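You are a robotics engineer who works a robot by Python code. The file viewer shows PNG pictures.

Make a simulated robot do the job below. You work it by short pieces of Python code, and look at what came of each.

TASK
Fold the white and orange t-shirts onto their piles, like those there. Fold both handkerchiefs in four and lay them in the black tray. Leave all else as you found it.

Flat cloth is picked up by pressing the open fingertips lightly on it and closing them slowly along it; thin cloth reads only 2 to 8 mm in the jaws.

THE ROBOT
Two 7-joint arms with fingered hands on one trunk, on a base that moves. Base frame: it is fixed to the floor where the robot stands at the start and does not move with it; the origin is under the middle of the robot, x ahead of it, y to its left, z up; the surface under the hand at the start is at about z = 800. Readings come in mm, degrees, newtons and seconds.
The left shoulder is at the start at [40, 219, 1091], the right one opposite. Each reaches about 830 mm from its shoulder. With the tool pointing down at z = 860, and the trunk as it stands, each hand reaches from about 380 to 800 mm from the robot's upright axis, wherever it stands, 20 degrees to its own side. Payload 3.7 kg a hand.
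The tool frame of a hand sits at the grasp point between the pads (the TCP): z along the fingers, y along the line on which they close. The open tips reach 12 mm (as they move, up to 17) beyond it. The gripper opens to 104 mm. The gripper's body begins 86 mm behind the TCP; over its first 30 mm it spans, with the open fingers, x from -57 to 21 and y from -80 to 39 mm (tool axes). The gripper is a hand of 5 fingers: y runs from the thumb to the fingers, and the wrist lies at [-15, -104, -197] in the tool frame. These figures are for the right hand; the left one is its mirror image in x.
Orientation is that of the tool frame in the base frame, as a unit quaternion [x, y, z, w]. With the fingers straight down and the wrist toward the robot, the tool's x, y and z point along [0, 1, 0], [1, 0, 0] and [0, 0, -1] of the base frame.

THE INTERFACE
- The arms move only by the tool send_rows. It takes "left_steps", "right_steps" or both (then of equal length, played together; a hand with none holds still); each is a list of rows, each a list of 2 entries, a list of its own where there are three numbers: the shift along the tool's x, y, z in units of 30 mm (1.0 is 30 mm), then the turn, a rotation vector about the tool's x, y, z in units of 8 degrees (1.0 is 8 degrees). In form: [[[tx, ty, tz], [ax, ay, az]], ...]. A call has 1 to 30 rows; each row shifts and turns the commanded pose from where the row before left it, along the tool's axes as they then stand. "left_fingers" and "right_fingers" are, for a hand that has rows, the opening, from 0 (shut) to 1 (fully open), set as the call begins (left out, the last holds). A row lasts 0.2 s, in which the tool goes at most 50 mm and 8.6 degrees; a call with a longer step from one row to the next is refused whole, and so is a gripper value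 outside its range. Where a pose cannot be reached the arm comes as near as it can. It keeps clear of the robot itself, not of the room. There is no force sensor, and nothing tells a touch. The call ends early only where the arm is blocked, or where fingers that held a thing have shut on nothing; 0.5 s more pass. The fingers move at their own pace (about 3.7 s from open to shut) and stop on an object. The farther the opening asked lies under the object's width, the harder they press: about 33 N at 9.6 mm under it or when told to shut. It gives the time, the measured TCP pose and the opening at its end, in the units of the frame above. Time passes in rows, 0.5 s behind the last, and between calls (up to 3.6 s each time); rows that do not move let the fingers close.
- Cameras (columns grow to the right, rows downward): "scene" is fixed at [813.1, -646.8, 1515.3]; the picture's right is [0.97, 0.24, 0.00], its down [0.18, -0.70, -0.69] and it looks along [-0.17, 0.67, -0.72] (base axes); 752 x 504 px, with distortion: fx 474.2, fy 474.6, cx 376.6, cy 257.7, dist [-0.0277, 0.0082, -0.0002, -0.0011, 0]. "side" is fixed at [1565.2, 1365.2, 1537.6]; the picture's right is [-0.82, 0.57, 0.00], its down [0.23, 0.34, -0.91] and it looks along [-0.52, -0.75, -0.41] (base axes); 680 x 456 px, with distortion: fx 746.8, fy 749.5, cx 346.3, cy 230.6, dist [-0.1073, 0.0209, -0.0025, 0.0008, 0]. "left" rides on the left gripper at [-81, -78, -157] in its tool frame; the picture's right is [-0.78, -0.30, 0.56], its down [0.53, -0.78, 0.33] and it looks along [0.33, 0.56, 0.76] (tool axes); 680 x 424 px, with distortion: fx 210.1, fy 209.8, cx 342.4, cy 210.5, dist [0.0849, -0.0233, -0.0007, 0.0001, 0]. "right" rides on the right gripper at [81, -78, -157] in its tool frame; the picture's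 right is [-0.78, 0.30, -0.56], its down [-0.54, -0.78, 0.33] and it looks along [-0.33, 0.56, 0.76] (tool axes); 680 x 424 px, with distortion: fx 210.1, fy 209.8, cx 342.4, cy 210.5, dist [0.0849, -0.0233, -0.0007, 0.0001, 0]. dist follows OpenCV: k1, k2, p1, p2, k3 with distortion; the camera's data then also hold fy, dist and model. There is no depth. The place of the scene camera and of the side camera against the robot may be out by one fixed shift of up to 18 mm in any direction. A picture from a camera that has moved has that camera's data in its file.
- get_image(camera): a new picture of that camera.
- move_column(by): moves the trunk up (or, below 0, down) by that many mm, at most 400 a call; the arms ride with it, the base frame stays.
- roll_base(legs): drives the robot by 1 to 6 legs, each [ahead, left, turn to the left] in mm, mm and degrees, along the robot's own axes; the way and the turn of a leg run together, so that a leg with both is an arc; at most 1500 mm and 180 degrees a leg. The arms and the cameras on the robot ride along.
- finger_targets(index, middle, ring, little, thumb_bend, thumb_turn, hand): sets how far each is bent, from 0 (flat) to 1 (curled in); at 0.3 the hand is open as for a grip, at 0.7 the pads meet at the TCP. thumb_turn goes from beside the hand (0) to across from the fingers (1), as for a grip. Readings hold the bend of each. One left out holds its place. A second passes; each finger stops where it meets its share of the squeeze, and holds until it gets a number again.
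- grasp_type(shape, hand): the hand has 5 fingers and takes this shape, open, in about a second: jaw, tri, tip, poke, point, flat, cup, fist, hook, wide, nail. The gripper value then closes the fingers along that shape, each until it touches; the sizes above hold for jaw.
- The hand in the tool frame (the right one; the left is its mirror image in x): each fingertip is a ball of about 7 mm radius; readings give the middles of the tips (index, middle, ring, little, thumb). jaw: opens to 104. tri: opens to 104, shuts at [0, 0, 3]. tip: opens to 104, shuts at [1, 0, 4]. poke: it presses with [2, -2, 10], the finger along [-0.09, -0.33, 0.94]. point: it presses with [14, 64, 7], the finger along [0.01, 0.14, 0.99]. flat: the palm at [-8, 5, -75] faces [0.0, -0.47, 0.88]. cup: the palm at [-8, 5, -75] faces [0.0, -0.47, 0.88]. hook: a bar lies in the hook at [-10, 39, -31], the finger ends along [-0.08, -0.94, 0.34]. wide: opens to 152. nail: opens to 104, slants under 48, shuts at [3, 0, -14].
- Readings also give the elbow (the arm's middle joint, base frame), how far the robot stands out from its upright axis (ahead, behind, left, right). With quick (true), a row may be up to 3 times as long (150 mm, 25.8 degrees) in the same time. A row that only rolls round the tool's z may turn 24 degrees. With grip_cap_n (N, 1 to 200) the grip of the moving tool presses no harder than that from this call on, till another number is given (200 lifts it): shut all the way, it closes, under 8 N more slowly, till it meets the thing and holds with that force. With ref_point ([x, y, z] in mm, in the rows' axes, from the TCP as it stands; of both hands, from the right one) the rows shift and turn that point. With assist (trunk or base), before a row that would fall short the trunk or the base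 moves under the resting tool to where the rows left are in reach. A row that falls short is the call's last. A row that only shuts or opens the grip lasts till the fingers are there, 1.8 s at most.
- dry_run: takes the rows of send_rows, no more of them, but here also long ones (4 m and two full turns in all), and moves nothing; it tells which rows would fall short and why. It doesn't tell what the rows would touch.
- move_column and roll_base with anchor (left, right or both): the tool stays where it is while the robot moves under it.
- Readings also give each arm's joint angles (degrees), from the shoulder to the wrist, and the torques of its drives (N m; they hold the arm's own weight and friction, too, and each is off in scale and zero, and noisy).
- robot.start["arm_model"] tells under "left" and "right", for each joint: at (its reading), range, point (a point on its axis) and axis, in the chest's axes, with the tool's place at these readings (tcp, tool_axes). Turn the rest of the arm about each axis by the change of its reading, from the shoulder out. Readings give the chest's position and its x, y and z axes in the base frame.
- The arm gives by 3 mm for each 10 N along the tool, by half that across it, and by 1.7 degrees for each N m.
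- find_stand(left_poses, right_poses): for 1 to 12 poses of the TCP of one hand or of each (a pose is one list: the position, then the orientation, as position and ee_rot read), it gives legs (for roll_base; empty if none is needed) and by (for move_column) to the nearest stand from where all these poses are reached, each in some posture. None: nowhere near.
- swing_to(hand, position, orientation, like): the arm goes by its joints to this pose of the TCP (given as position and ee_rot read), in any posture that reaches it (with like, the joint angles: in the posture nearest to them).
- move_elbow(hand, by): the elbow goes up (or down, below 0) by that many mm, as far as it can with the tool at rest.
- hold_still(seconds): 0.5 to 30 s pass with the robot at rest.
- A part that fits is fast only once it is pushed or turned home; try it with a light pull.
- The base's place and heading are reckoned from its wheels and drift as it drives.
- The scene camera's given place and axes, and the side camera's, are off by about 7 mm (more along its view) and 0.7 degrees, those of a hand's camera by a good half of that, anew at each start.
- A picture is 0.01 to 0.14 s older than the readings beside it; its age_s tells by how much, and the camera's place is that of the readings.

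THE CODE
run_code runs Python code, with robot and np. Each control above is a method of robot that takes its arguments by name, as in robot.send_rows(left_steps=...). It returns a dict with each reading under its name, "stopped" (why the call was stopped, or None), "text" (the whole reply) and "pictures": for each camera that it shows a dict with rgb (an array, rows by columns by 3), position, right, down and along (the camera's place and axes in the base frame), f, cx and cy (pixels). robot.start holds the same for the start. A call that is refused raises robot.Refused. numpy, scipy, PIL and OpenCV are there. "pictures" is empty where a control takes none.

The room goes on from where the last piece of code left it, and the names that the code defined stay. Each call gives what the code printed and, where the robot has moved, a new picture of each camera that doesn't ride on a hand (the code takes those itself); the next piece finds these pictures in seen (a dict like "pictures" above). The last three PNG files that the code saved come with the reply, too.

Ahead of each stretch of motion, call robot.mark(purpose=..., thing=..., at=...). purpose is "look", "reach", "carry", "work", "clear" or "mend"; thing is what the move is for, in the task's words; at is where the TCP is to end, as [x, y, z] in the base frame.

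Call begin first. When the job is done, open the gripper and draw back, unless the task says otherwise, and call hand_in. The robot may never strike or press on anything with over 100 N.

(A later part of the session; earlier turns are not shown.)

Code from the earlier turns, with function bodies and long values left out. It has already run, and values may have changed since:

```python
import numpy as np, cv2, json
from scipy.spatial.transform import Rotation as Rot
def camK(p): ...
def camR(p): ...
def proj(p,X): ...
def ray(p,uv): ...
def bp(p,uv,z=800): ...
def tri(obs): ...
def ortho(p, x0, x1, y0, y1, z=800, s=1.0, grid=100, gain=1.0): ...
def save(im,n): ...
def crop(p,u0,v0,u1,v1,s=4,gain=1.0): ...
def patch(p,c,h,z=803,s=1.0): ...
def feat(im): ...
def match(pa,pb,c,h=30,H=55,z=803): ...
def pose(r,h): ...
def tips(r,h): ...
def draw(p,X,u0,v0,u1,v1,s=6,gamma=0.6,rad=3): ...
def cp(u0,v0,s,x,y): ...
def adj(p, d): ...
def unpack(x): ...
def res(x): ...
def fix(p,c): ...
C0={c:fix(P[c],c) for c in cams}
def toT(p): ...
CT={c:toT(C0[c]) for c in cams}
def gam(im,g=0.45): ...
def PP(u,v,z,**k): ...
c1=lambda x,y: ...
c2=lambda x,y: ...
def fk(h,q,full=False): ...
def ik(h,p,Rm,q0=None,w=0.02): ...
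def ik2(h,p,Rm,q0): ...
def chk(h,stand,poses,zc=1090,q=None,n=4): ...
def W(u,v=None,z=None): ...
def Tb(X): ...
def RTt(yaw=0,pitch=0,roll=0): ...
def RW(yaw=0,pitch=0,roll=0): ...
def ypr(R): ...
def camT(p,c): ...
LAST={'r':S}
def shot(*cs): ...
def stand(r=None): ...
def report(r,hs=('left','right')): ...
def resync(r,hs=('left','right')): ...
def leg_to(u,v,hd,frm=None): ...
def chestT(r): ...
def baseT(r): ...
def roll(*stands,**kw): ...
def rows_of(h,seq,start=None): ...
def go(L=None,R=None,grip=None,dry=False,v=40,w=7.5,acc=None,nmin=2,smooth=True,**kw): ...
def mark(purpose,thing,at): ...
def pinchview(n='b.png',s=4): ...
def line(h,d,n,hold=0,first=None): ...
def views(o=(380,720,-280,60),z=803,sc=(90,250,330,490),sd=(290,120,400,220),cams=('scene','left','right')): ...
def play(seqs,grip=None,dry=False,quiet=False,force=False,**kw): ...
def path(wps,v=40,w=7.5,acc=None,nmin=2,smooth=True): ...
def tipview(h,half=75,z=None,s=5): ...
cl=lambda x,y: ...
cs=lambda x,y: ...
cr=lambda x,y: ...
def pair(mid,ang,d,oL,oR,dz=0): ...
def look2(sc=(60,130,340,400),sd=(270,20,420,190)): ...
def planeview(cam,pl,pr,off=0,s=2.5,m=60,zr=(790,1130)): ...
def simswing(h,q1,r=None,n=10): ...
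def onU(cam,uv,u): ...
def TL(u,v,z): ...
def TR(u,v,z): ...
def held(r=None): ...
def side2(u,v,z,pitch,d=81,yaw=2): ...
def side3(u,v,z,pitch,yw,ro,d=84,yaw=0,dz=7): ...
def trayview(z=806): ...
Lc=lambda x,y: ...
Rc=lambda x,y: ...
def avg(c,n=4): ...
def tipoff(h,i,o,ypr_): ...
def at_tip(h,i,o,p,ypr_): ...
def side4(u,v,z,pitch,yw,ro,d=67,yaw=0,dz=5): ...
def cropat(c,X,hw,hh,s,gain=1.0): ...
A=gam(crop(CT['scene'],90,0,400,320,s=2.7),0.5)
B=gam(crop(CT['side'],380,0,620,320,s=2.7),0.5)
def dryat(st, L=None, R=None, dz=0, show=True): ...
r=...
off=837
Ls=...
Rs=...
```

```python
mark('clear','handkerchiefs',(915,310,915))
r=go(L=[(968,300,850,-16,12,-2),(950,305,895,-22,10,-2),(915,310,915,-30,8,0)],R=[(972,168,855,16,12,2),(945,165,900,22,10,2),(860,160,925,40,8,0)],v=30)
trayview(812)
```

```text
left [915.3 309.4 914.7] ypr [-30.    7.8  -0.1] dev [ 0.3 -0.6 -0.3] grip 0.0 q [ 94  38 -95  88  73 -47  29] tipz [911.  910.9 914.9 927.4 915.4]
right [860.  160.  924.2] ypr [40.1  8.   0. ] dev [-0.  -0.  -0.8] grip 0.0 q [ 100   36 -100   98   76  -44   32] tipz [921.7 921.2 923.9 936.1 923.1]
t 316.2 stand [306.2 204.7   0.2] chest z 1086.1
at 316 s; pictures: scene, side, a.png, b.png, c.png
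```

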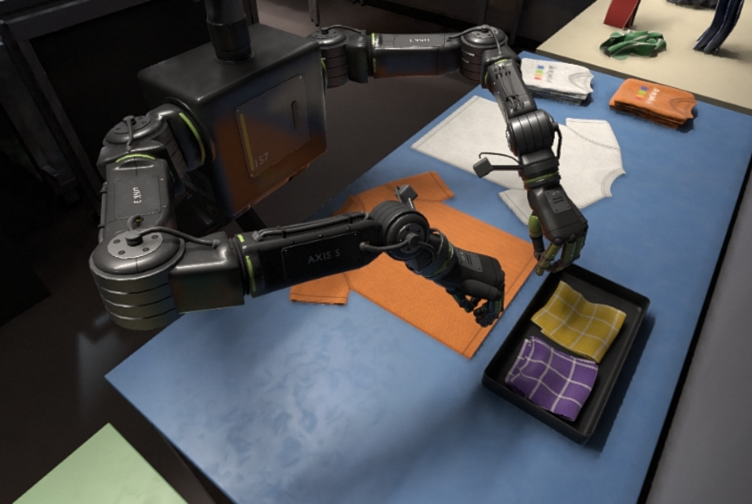

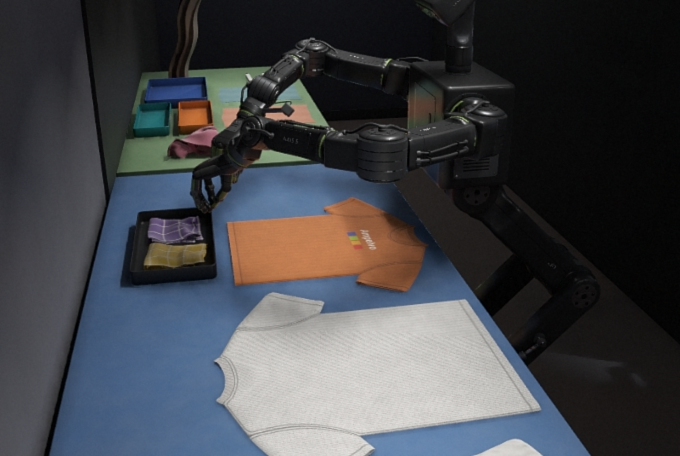

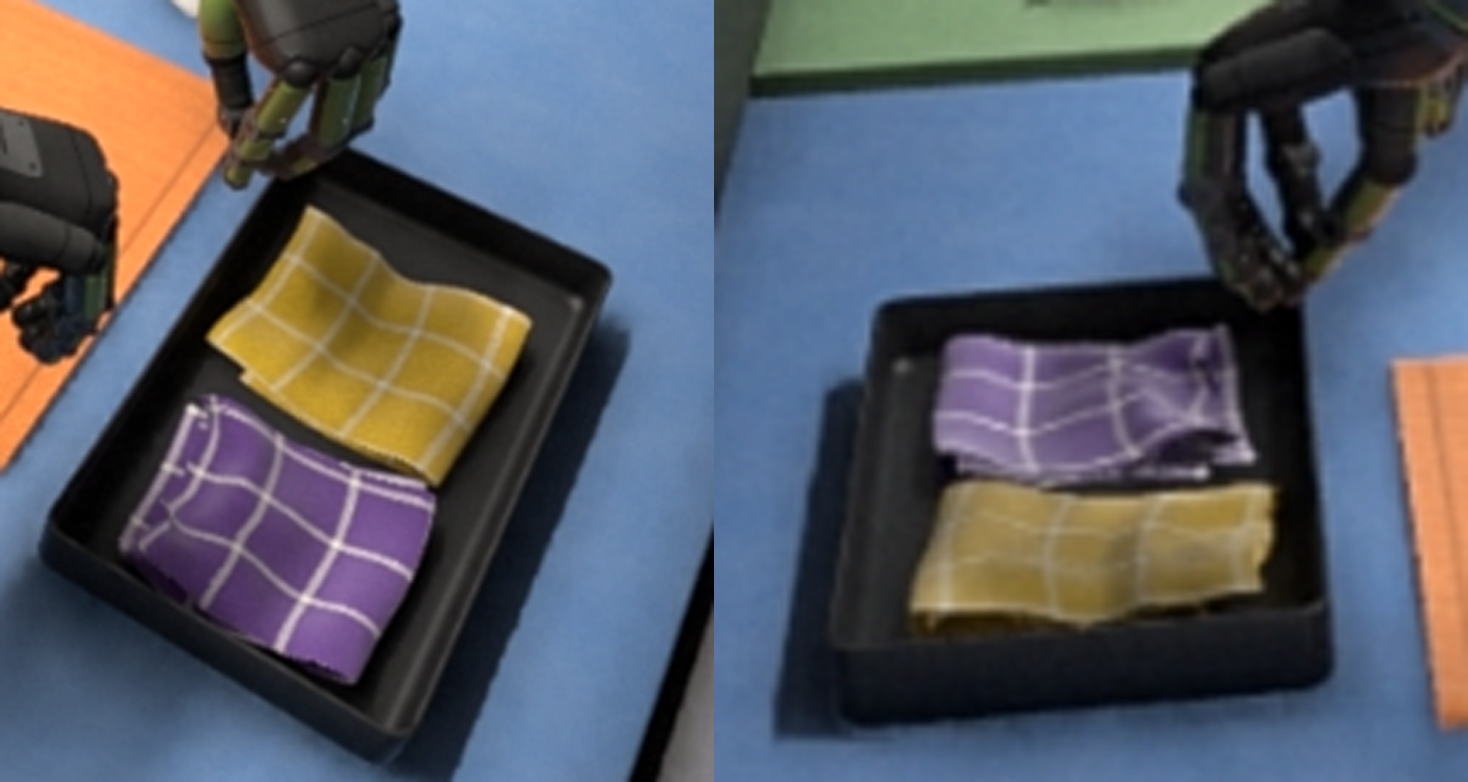

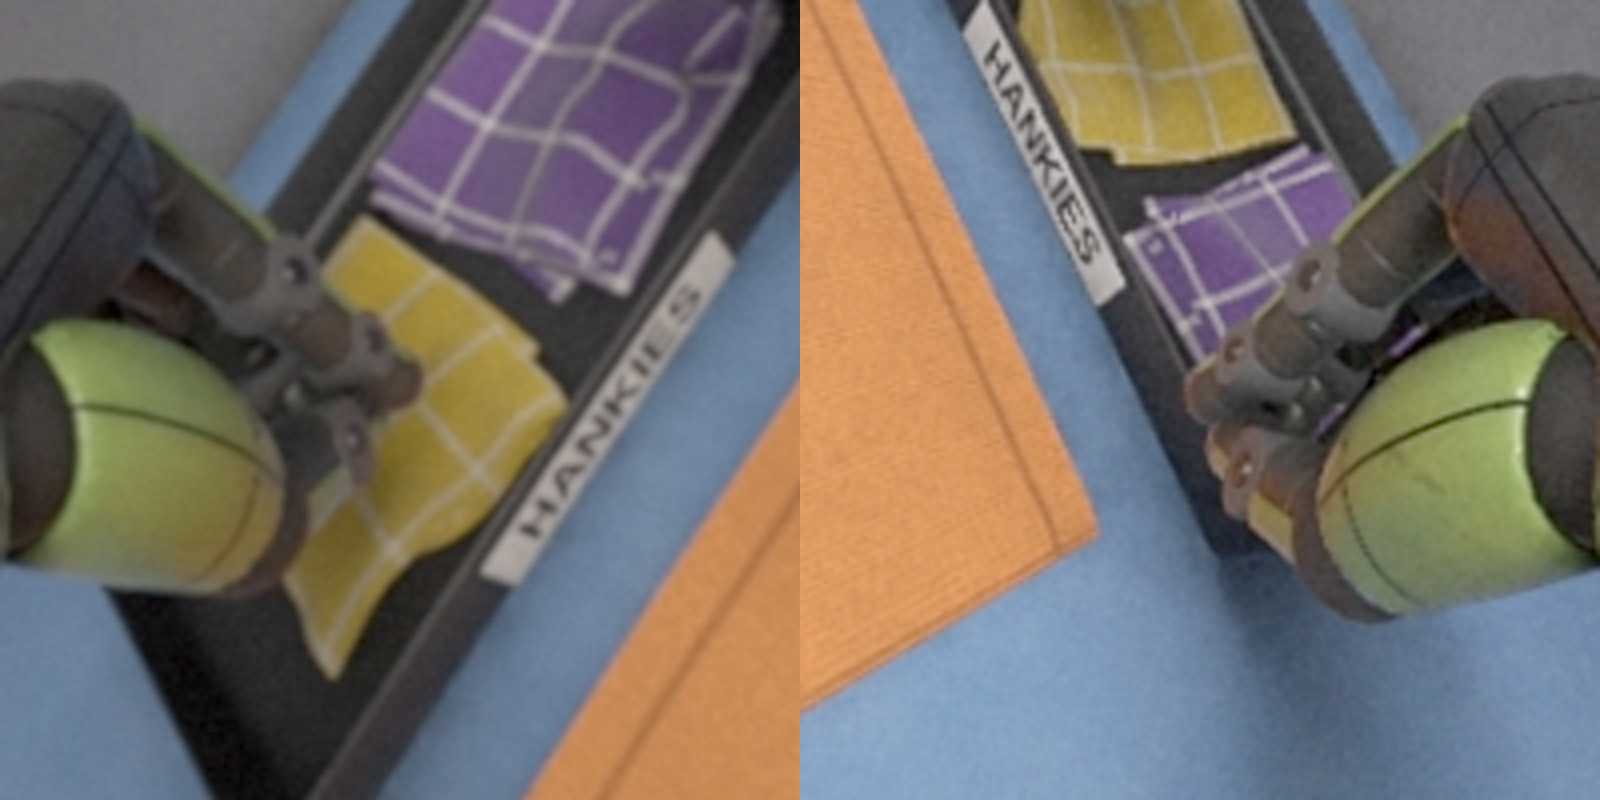

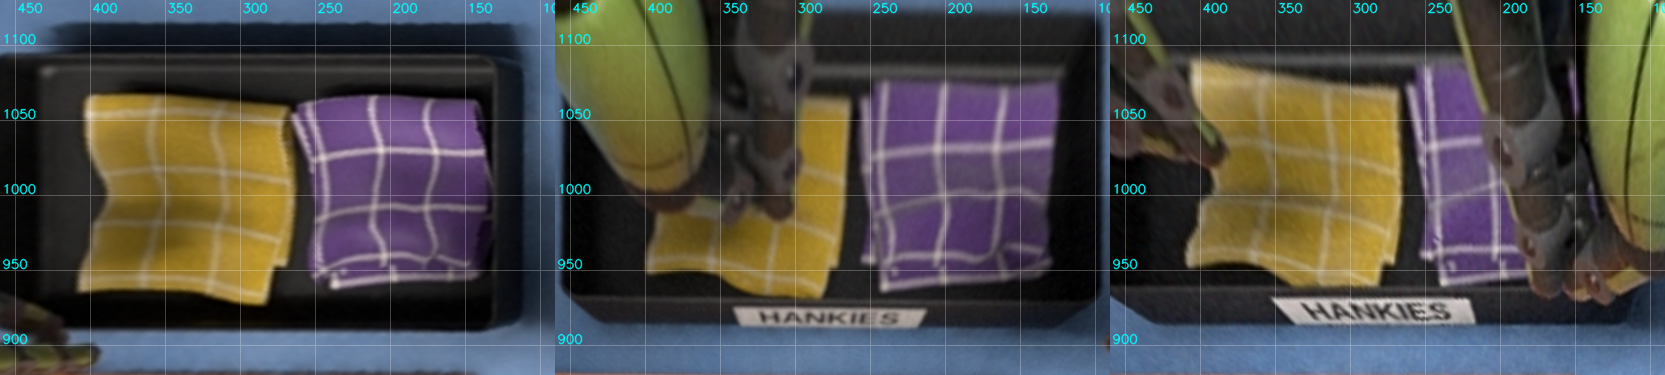

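```python
Ls=[(880,240,900,-60,4,0),(845,182,806,-78,0,0),(845,180,850,-78,0,0),(843,160,950,-80,8,-3),(840,120,1100,-82,22,-8),(838,90,1210,-85,35,-10),(838,145,1160,-85,30,-10),(838,215,1098,-85,22,-8),(838,330,985,-85,12,-4),(838,433,880,-85,5,0),(838,480,830,-85,0,0),(838,430,822,-85,0,0)]
Rs=[(700,100,900,70,4,0),(548,101,809,90,0,0),(548,125,905,90,3,0),(546,145,1030,90,12,0),(543,118,1181,90,28,0),(541,90,1291,90,40,0),(541,145,1241,90,33,0),(541,215,1179,90,25,0),(541,330,1066,90,12,0),(541,433,961,90,4,0),(541,470,910,90,0,0),(541,350,826,90,0,0)]
for st in [(270,300,-20),(260,330,-20),(265,350,-25),(260,380,-30),(250,330,-25)]:
    dryat(st,L=Ls,R=Rs,dz=0)
qL=chk('left',(265,350,-25),Ls,zc=1086,q=LAST['r']['left_joint angles']); qR=chk('right',(265,350,-25),Rs,zc=1086,q=LAST['r']['right_joint angles'])
```

```text
(270, 300, -20) 0 every row is in reach
(260, 330, -20) 0 every row is in reach
(265, 350, -25) 0 every row is in reach
(260, 380, -30) 0 every row is in reach
(250, 330, -25) 0 every row is in reach
l (880, 240, 900, -60, 4, 0) err 0(0) mm 0 deg [ 85  43 -82  85  81 -54   8] el [ 285  419 1068] wr [ 516  240 1090]
l (845, 182, 806, -78, 0, 0) err 0(0) mm 0 deg [ 76  31 -81  73  87 -52 -15] el [ 313  364 1019] wr [ 546  185 1003]
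l (845, 180, 850, -78, 0, 0) err 0(0) mm 0 deg [ 79  31 -79  74  87 -56 -13] el [ 316  365 1038] wr [ 547  183 1047]
l (843, 160, 950, -80, 8, -3) err 0(0) mm 0 deg [ 82  30 -68  73  92 -62 -16] el [ 321  362 1056] wr [ 550  194 1130]
l (840, 120, 1100, -82, 22, -8) err 0(0) mm 0 deg [ 88  21 -51  61  97 -69 -20] el [ 340  320 1091] wr [ 562  200 1240]
l (838, 90, 1210, -85, 35, -10) err 0(0) mm 0 deg [ 95  11 -36  44  96 -72 -28] el [ 349  268 1131] wr [ 574  200 1307]
l (838, 145, 1160, -85, 30, -10) err 0(0) mm 0 deg [ 86  18 -30  59  91 -79 -24] el [ 344  307 1081] wr [ 555  242 1274]
l (838, 215, 1098, -85, 22, -8) err 0(0) mm 0 deg [ 77  26 -28  72  89 -86 -22] el [ 323  353 1039] wr [ 528  287 1238]
l (838, 330, 985, -85, 12, -4) err 0(0) mm 0 deg [ 61  45 -28  87  93 -86 -28] el [250 436 990] wr [ 481  362 1155]
l (838, 433, 880, -85, 5, 0) err 0(0) mm 0 deg [ 46  62 -32  93  99 -75 -42] el [162 496 989] wr [ 437  430 1067]
l (838, 480, 830, -85, 0, 0) err 0(0) mm 0 deg [ 42  68 -38  90 101 -71 -49] el [ 137  509 1001] wr [ 425  458 1027]
l (838, 430, 822, -85, 0, 0) err 0(0) mm 0 deg [ 49  63 -46  91  97 -68 -43] el [166 495 993] wr [ 446  413 1019]
r (700, 100, 900, 70, 4, 0) err 0(0) mm 0 deg [ 82  31 -77  81 112 -70 -50] el [ 319 -364 1053] wr [ 525 -159 1089]
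r (548, 101, 809, 90, 0, 0) err 0(0) mm 0 deg [ 71  47 -81 108 108 -69 -61] el [ 257 -438 1017] wr [ 419 -194 1006]
r (548, 125, 905, 90, 3, 0) err 0(0) mm 0 deg [ 78  46 -74 111 117 -75 -52] el [ 270 -432 1045] wr [ 414 -182 1096]
r (546, 145, 1030, 90, 12, 0) err 0(0) mm 0 deg [ 83  42 -58 107 129 -83 -44] el [ 286 -416 1066] wr [ 415 -190 1201]
r (543, 118, 1181, 90, 28, 0) err 0(0) mm 0 deg [ 87  36 -40  90 140 -93 -37] el [ 304 -393 1088] wr [ 442 -254 1306]
r (541, 90, 1291, 90, 40, 0) err 0(0) mm 0 deg [ 95  30 -31  72 145 -98 -31] el [ 316 -367 1129] wr [ 461 -300 1375]
r (541, 145, 1241, 90, 33, 0) err 0(0) mm 0 deg [ 88  26 -28  86 136 -94 -26] el [ 329 -347 1097] wr [ 433 -240 1350]
r (541, 215, 1179, 90, 25, 0) err 0(0) mm 0 deg [ 83  18 -30  99 124 -92 -19] el [ 342 -307 1065] wr [ 396 -161 1314]
r (541, 330, 1066, 90, 12, 0) err 0(0) mm 0 deg [ 78   6 -46 110 103 -86 -11] el [ 351 -236 1034] wr [ 333  -25 1237]
r (541, 433, 961, 90, 4, 0) err 0(0) mm 0 deg [ 78  -6 -68 107  88 -74  -6] el [ 346 -167 1028] wr [ 279   91 1150]
r (541, 470, 910, 90, 0, 0) err 0(0) mm 0 deg [ 83 -11 -82 101  88 -64  -4] el [ 344 -138 1055] wr [ 257  137 1107]
r (541, 350, 826, 90, 0, 0) err 0(0) mm 0 deg [ 76  12 -89 113  87 -58 -17] el [ 343 -263 1010] wr [ 308   28 1023]
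at 316 s; pictures: scene, side
```

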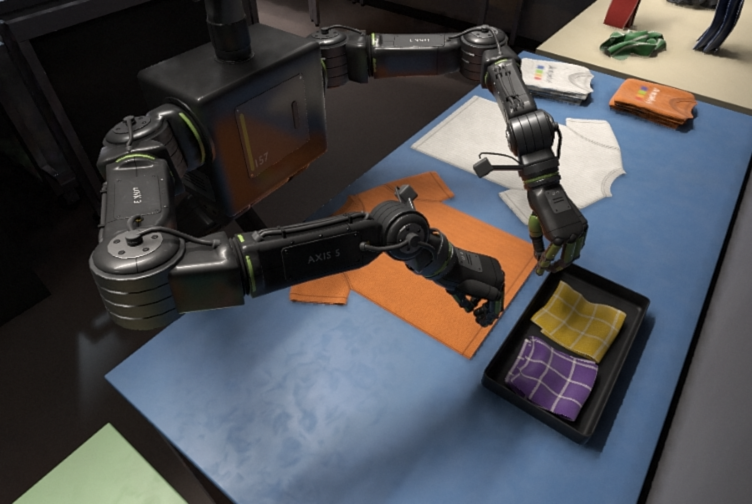

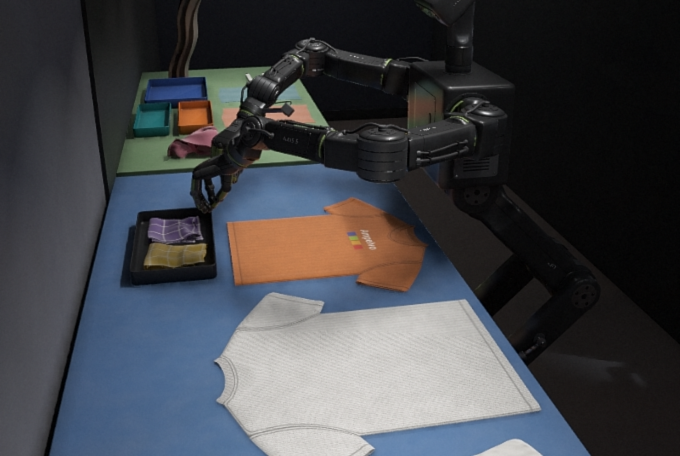

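```python
mark('reach','orange t-shirt',(845,182,850))
roll((260,340,-23))
r=go(L=[(845,182,850,-78,0,0)],R=[(660,70,895,70,3,0),(548,101,853,90,0,0)],grip=34,v=40)
shot('scene','side','left','right')
save(np.hstack([ortho(CT[c],420,940,20,320,z=803,s=1.7,grid=50) for c in ('scene','left','right')]),'c.png'); pinchview(s=3)
```

```text
left [857.6 191.8 915.6] ypr [-53.6   8.   -0.2] dev [0. 0. 0.] grip 0.3 q [ 95  38 -95  89  73 -47  29] tipz [911.5 912.5 915.7 928.3 916.8]
right [747.   77.3 924.8] ypr [16.3  8.   0. ] dev [0. 0. 0.] grip 0.9 q [ 100   36 -100   98   76  -44   32] tipz [921.3 921.8 924.5 936.6 924.7]
t 318.4 stand [256.5 342.2 -23.5] chest z 1086.2
left [844.3 181.5 849.5] ypr [-78.    0.2   0. ] dev [-0.7 -0.5 -0.5] grip 32.2 q [ 86  31 -90  73  97 -50 -16] tipz [845.9 845.1 850.1 863.1 847. ]
right [547.3 100.9 852.8] ypr [90.1  0.  -0.1] dev [-0.7 -0.1 -0.2] grip 31.9 q [ 84  48 -89 111 116 -66 -59] tipz [848.8 849.6 852.5 865.7 849.9]
t 321.8 stand [256.5 342.2 -23.5] chest z 1085.8
at 322 s; pictures: scene, side, c.png, b.png
```

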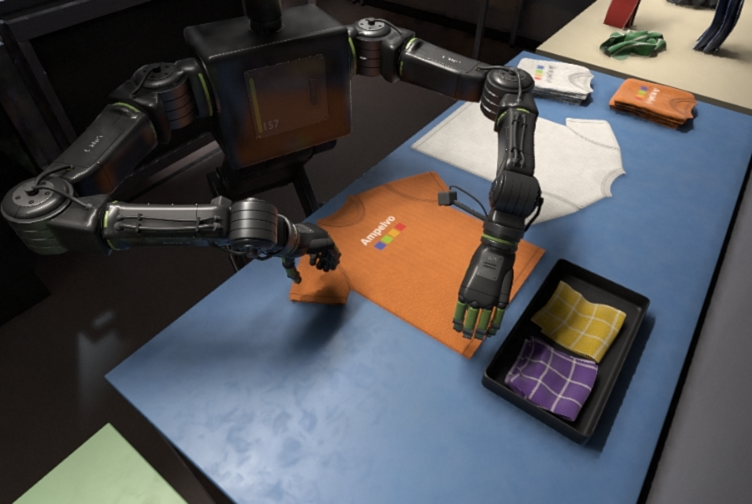

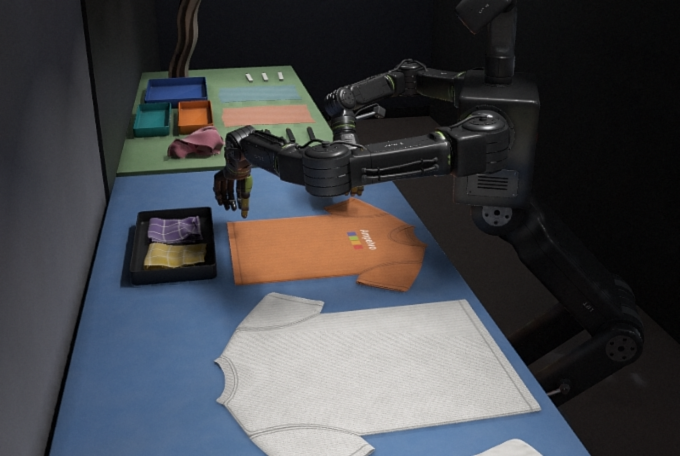

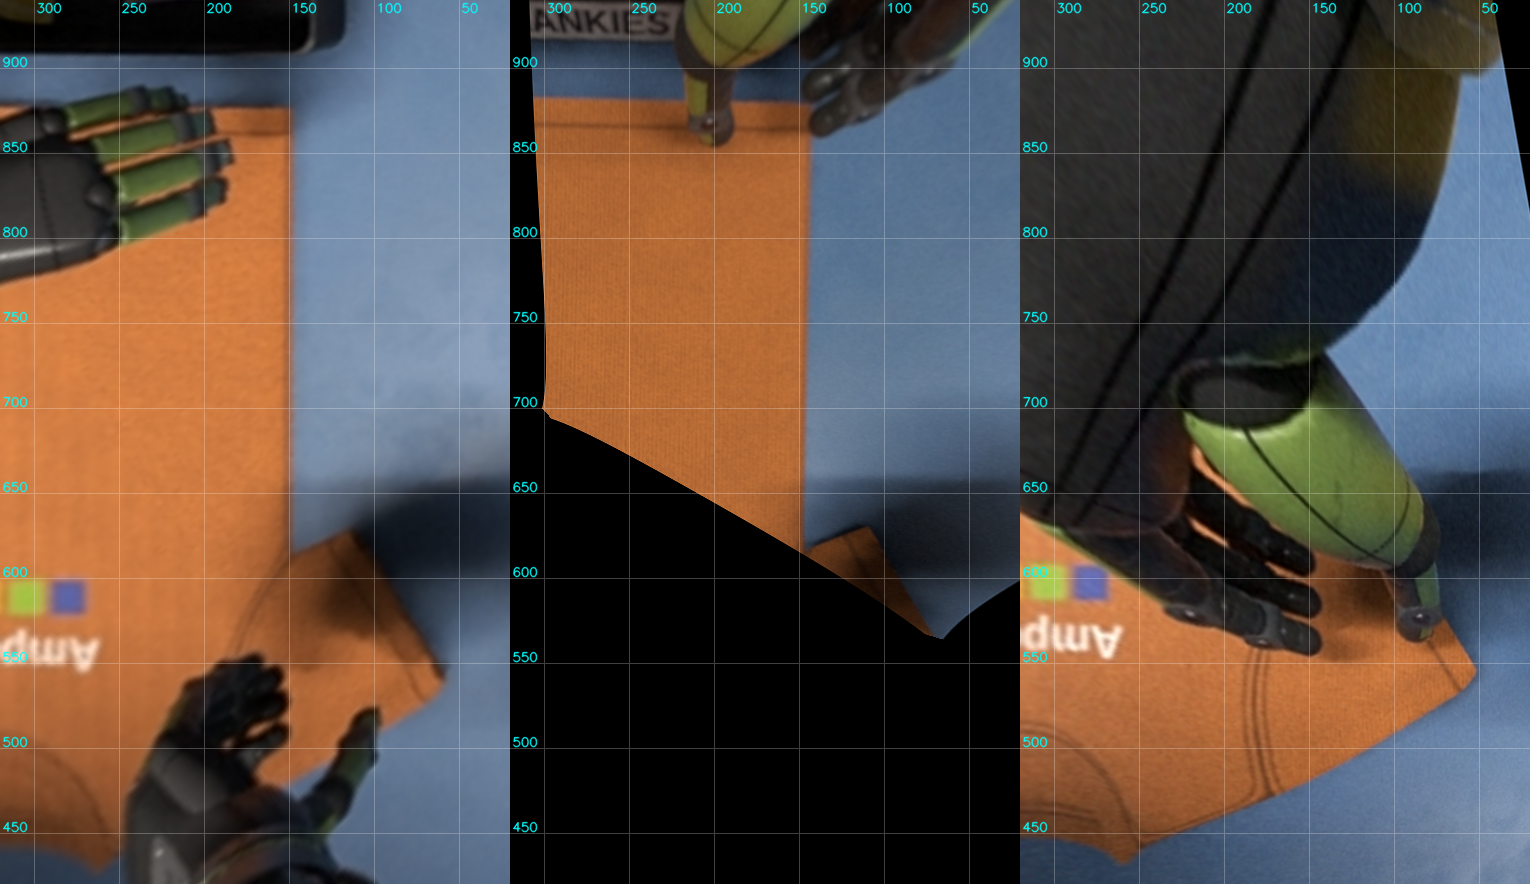

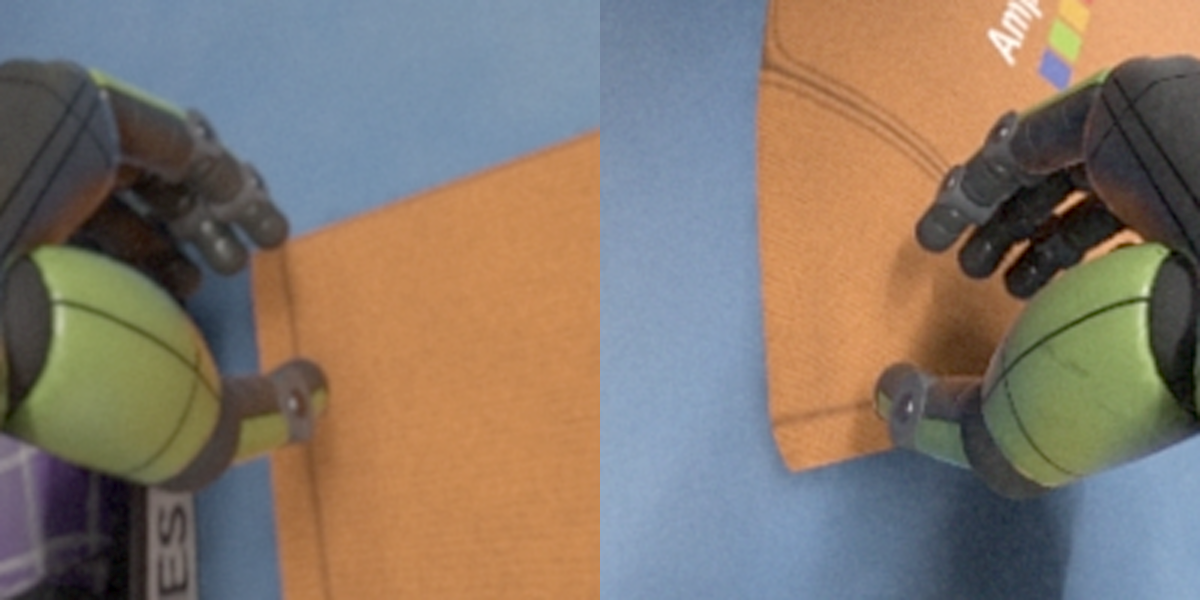

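```python
mark('reach','orange t-shirt',(848,180,807))
r=go(L=[(848,180,822,-78,0,0),(848,180,807.5)],R=[(546,95,825,90,0,0),(546,95,810.5)],v=12)
shot('left','right'); pinchview(s=4); held()
```

```text
left [847.8 179.4 811.5] ypr [-78.1  -0.    0.1] dev [-0.2 -0.6  4. ] grip 32.8 q [ 83  29 -92  69  97 -47 -19] tipz [807.8 807.  812.1 825.1 809.1]
right [546.9  95.1 815.2] ypr [90.1  0.1 -0.3] dev [0.9 0.1 4.7] grip 32.8 q [ 80  49 -91 109 113 -64 -62] tipz [811.2 812.1 815.  828.3 812.3]
t 323.5 stand [256.5 342.2 -23.5] chest z 1086.0
left [[-6.8, 24.1, 3.7], [11.1, 23.6, 4.5], [0.1, -25.3, 2.4]]
right [[5.9, 24.3, 4.0], [-11.2, 23.5, 3.2], [0.1, -25.3, 2.9]]
at 324 s; pictures: scene, side, b.png
```

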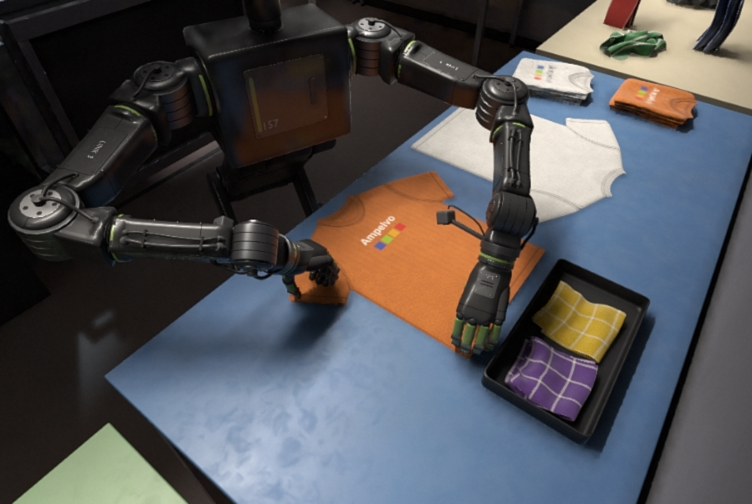

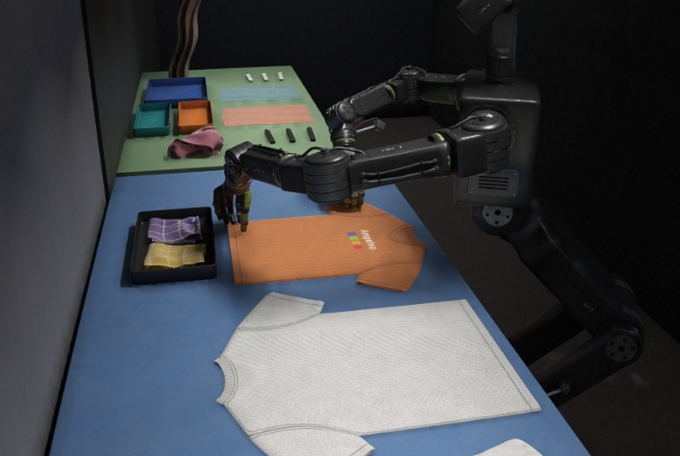

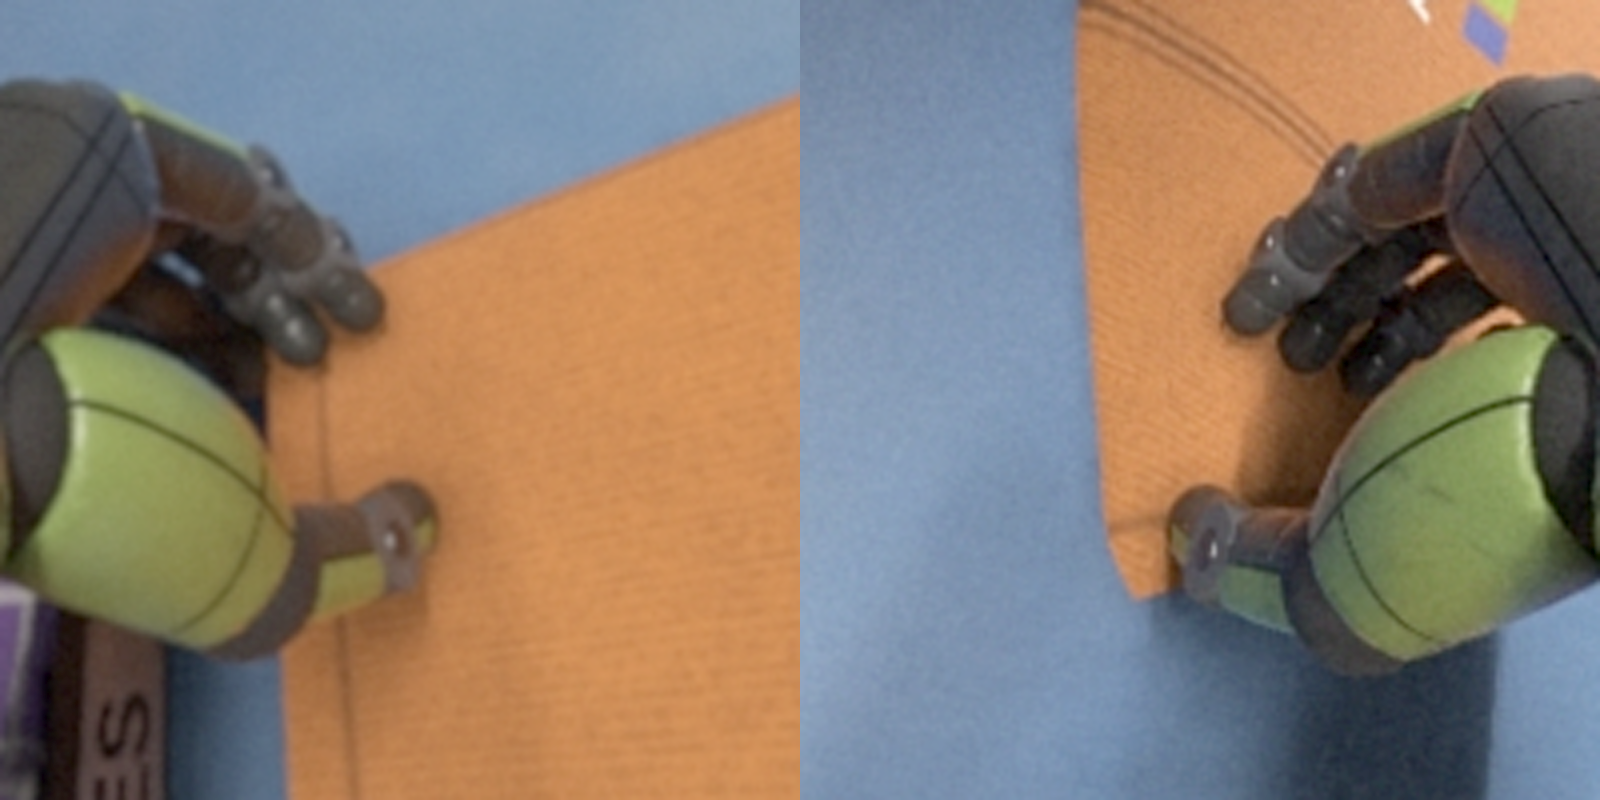

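```python
mark('reach','orange t-shirt',(846,192,807))
r=play({'left':line('left',(-2,12,0),6,hold=3),'right':line('right',(0,9,0),6,hold=3)},grip=0)
shot('left','right'); pinchview(s=4); held()
```

```text
left [846.4 190.5 812. ] ypr [-78.1   0.1   0.1] dev [ 0.4 -1.5  4.5] grip 0.0 q [ 82  31 -92  72  97 -47 -18] tipz [807.8 808.4 811.8 824.  808.5]
right [547.6 103.6 814.8] ypr [90.  -0.2 -0.4] dev [ 1.6 -0.4  4.3] grip 0.0 q [ 81  48 -93 110 113 -62 -61] tipz [810.  810.8 814.6 826.7 811.8]
t 325.8 stand [256.5 342.2 -23.5] chest z 1084.9
left [[-6.2, 2.8, 4.2], [9.9, 1.3, 3.6], [-0.1, -10.0, 3.5]]
right [[7.1, 1.9, 4.7], [-9.9, 4.4, 4.1], [-1.1, -5.8, 3.0]]
at 326 s; pictures: scene, side, b.png
```

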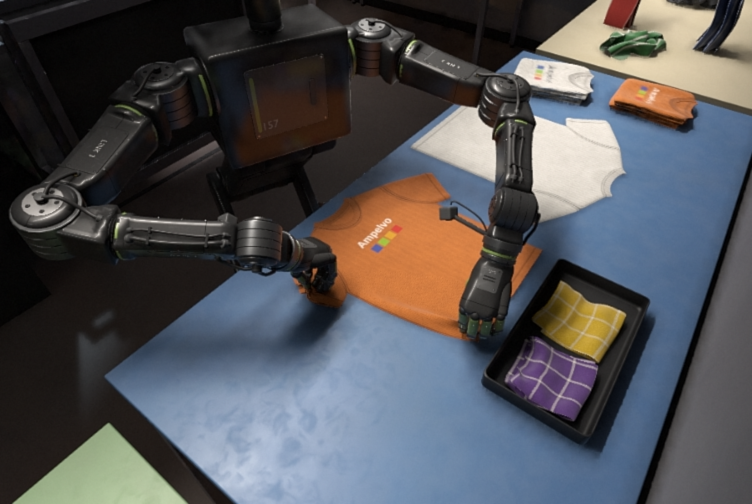

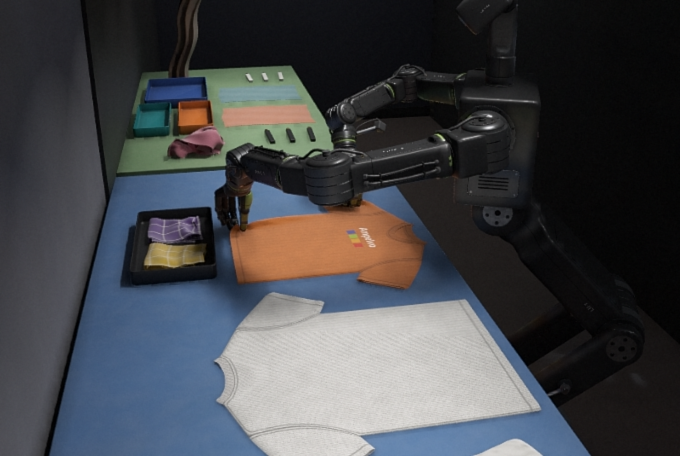

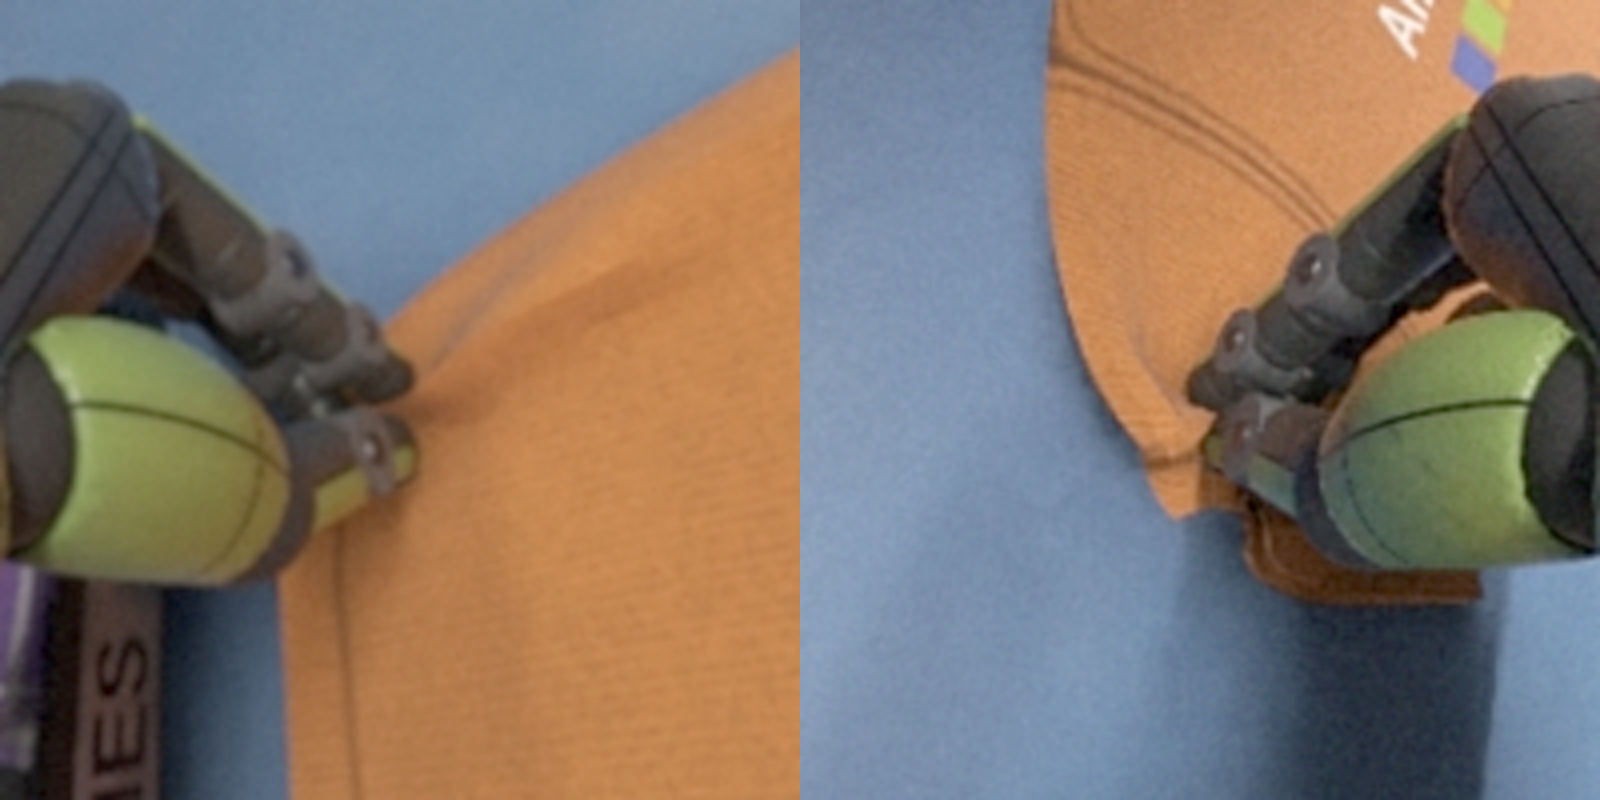

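```python
mark('work','orange t-shirt',(846,192,855))
r=go(L=[(846,192,855,-78,0,0)],R=[(547,112,880,90,2,0)],v=14)
shot('scene','side','left','right'); pinchview(s=4); held()
save(np.hstack([crop(CT['scene'],270,160,560,380,s=3.2),crop(CT['side'],210,160,440,301,s=5)[:704]]),'a.png')
```

```text
left [846.3 191.8 855.4] ypr [-77.8  -0.1  -0.1] dev [ 0.3 -0.2  0.4] grip 0.0 q [ 86  32 -90  74  97 -52 -16] tipz [850.6 851.3 855.  867.2 850.8]
right [547.9 111.5 880.2] ypr [90.1  2.3  0.1] dev [ 0.9 -0.5  0.2] grip 0.0 q [ 86  48 -87 111 120 -67 -57] tipz [875.6 876.  879.7 891.8 876.9]
t 327.9 stand [256.5 342.2 -23.5] chest z 1084.8
left [[-6.9, 3.4, 4.8], [11.9, -1.4, 4.1], [-0.9, -9.1, 4.6]]
right [[7.1, 1.9, 4.7], [-11.6, 3.5, 4.3], [-2.8, -4.9, 3.1]]
at 328 s; pictures: scene, side, b.png
```

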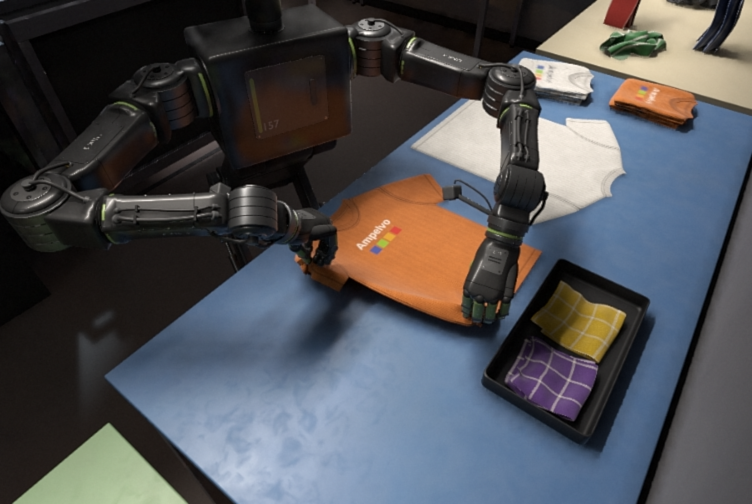

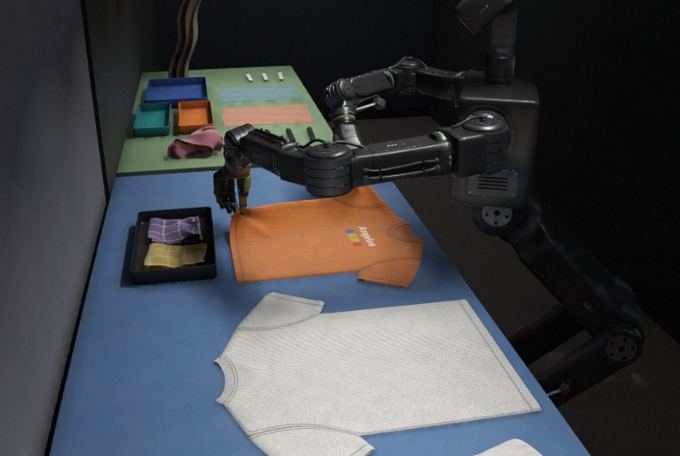

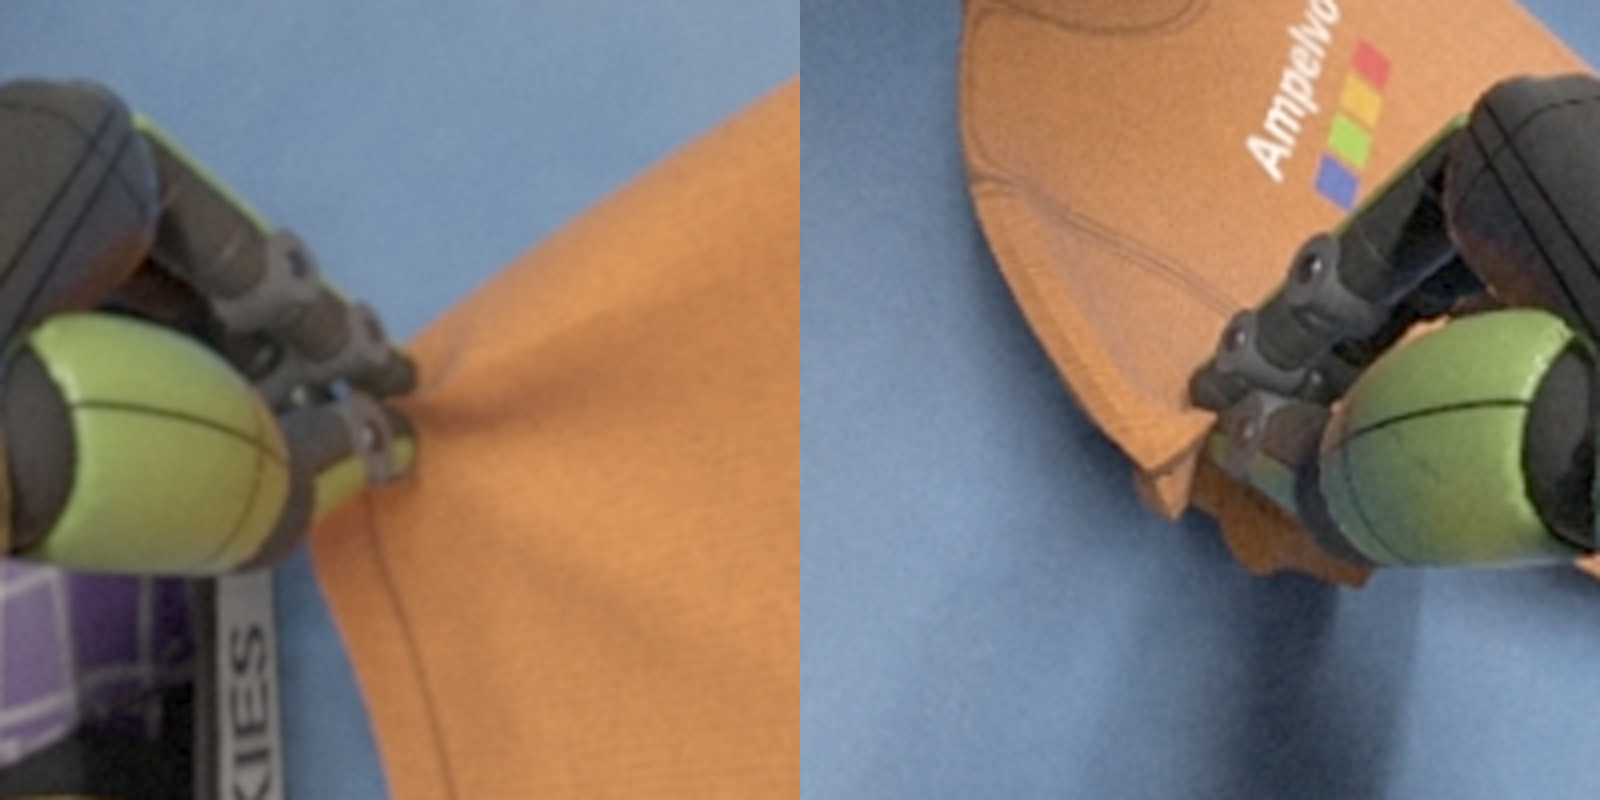

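```python
mark('work','orange t-shirt',(842,135,1080))
r=go(L=[(845,178,930,-80,6,-2),(842,135,1080,-82,20,-7)],R=[(546,160,1015,90,10,0),(543,133,1170,90,26,0)],v=24)
shot('scene','side','left','right'); held()
save(gam(cv2.resize(np.vstack([CT['left']['rgb'],CT['right']['rgb']]),None,fx=1.4,fy=1.4,interpolation=cv2.INTER_CUBIC),0.8),'b.png')
save(np.hstack([crop(CT['scene'],220,60,560,380,s=2.5),crop(CT['side'],200,60,460,310,s=3.2)]),'a.png')
```

```text
left [ 841.8  134.2 1080.1] ypr [-82.1  19.9  -7. ] dev [-0.2 -0.8  0.1] grip 0.0 q [ 98  27 -74  62 116 -60 -25] tipz [1077.6 1074.4 1076.6 1086.5 1073.7]
right [ 542.9  132.3 1169.7] ypr [89.8 25.9  0.1] dev [-0.1 -0.7 -0.3] grip 0.0 q [ 97  42 -58  94 149 -83 -43] tipz [1165.9 1167.3 1168.9 1180.7 1164.8]
t 331.8 stand [256.5 342.2 -23.5] chest z 1086.6
left [[-6.9, 3.4, 4.8], [11.9, -1.4, 4.1], [-0.3, -7.9, 4.0]]
right [[7.4, 0.8, 4.6], [-11.6, 3.5, 4.3], [-2.8, -4.9, 3.1]]
at 332 s; pictures: scene, side, b.png, a.png
```

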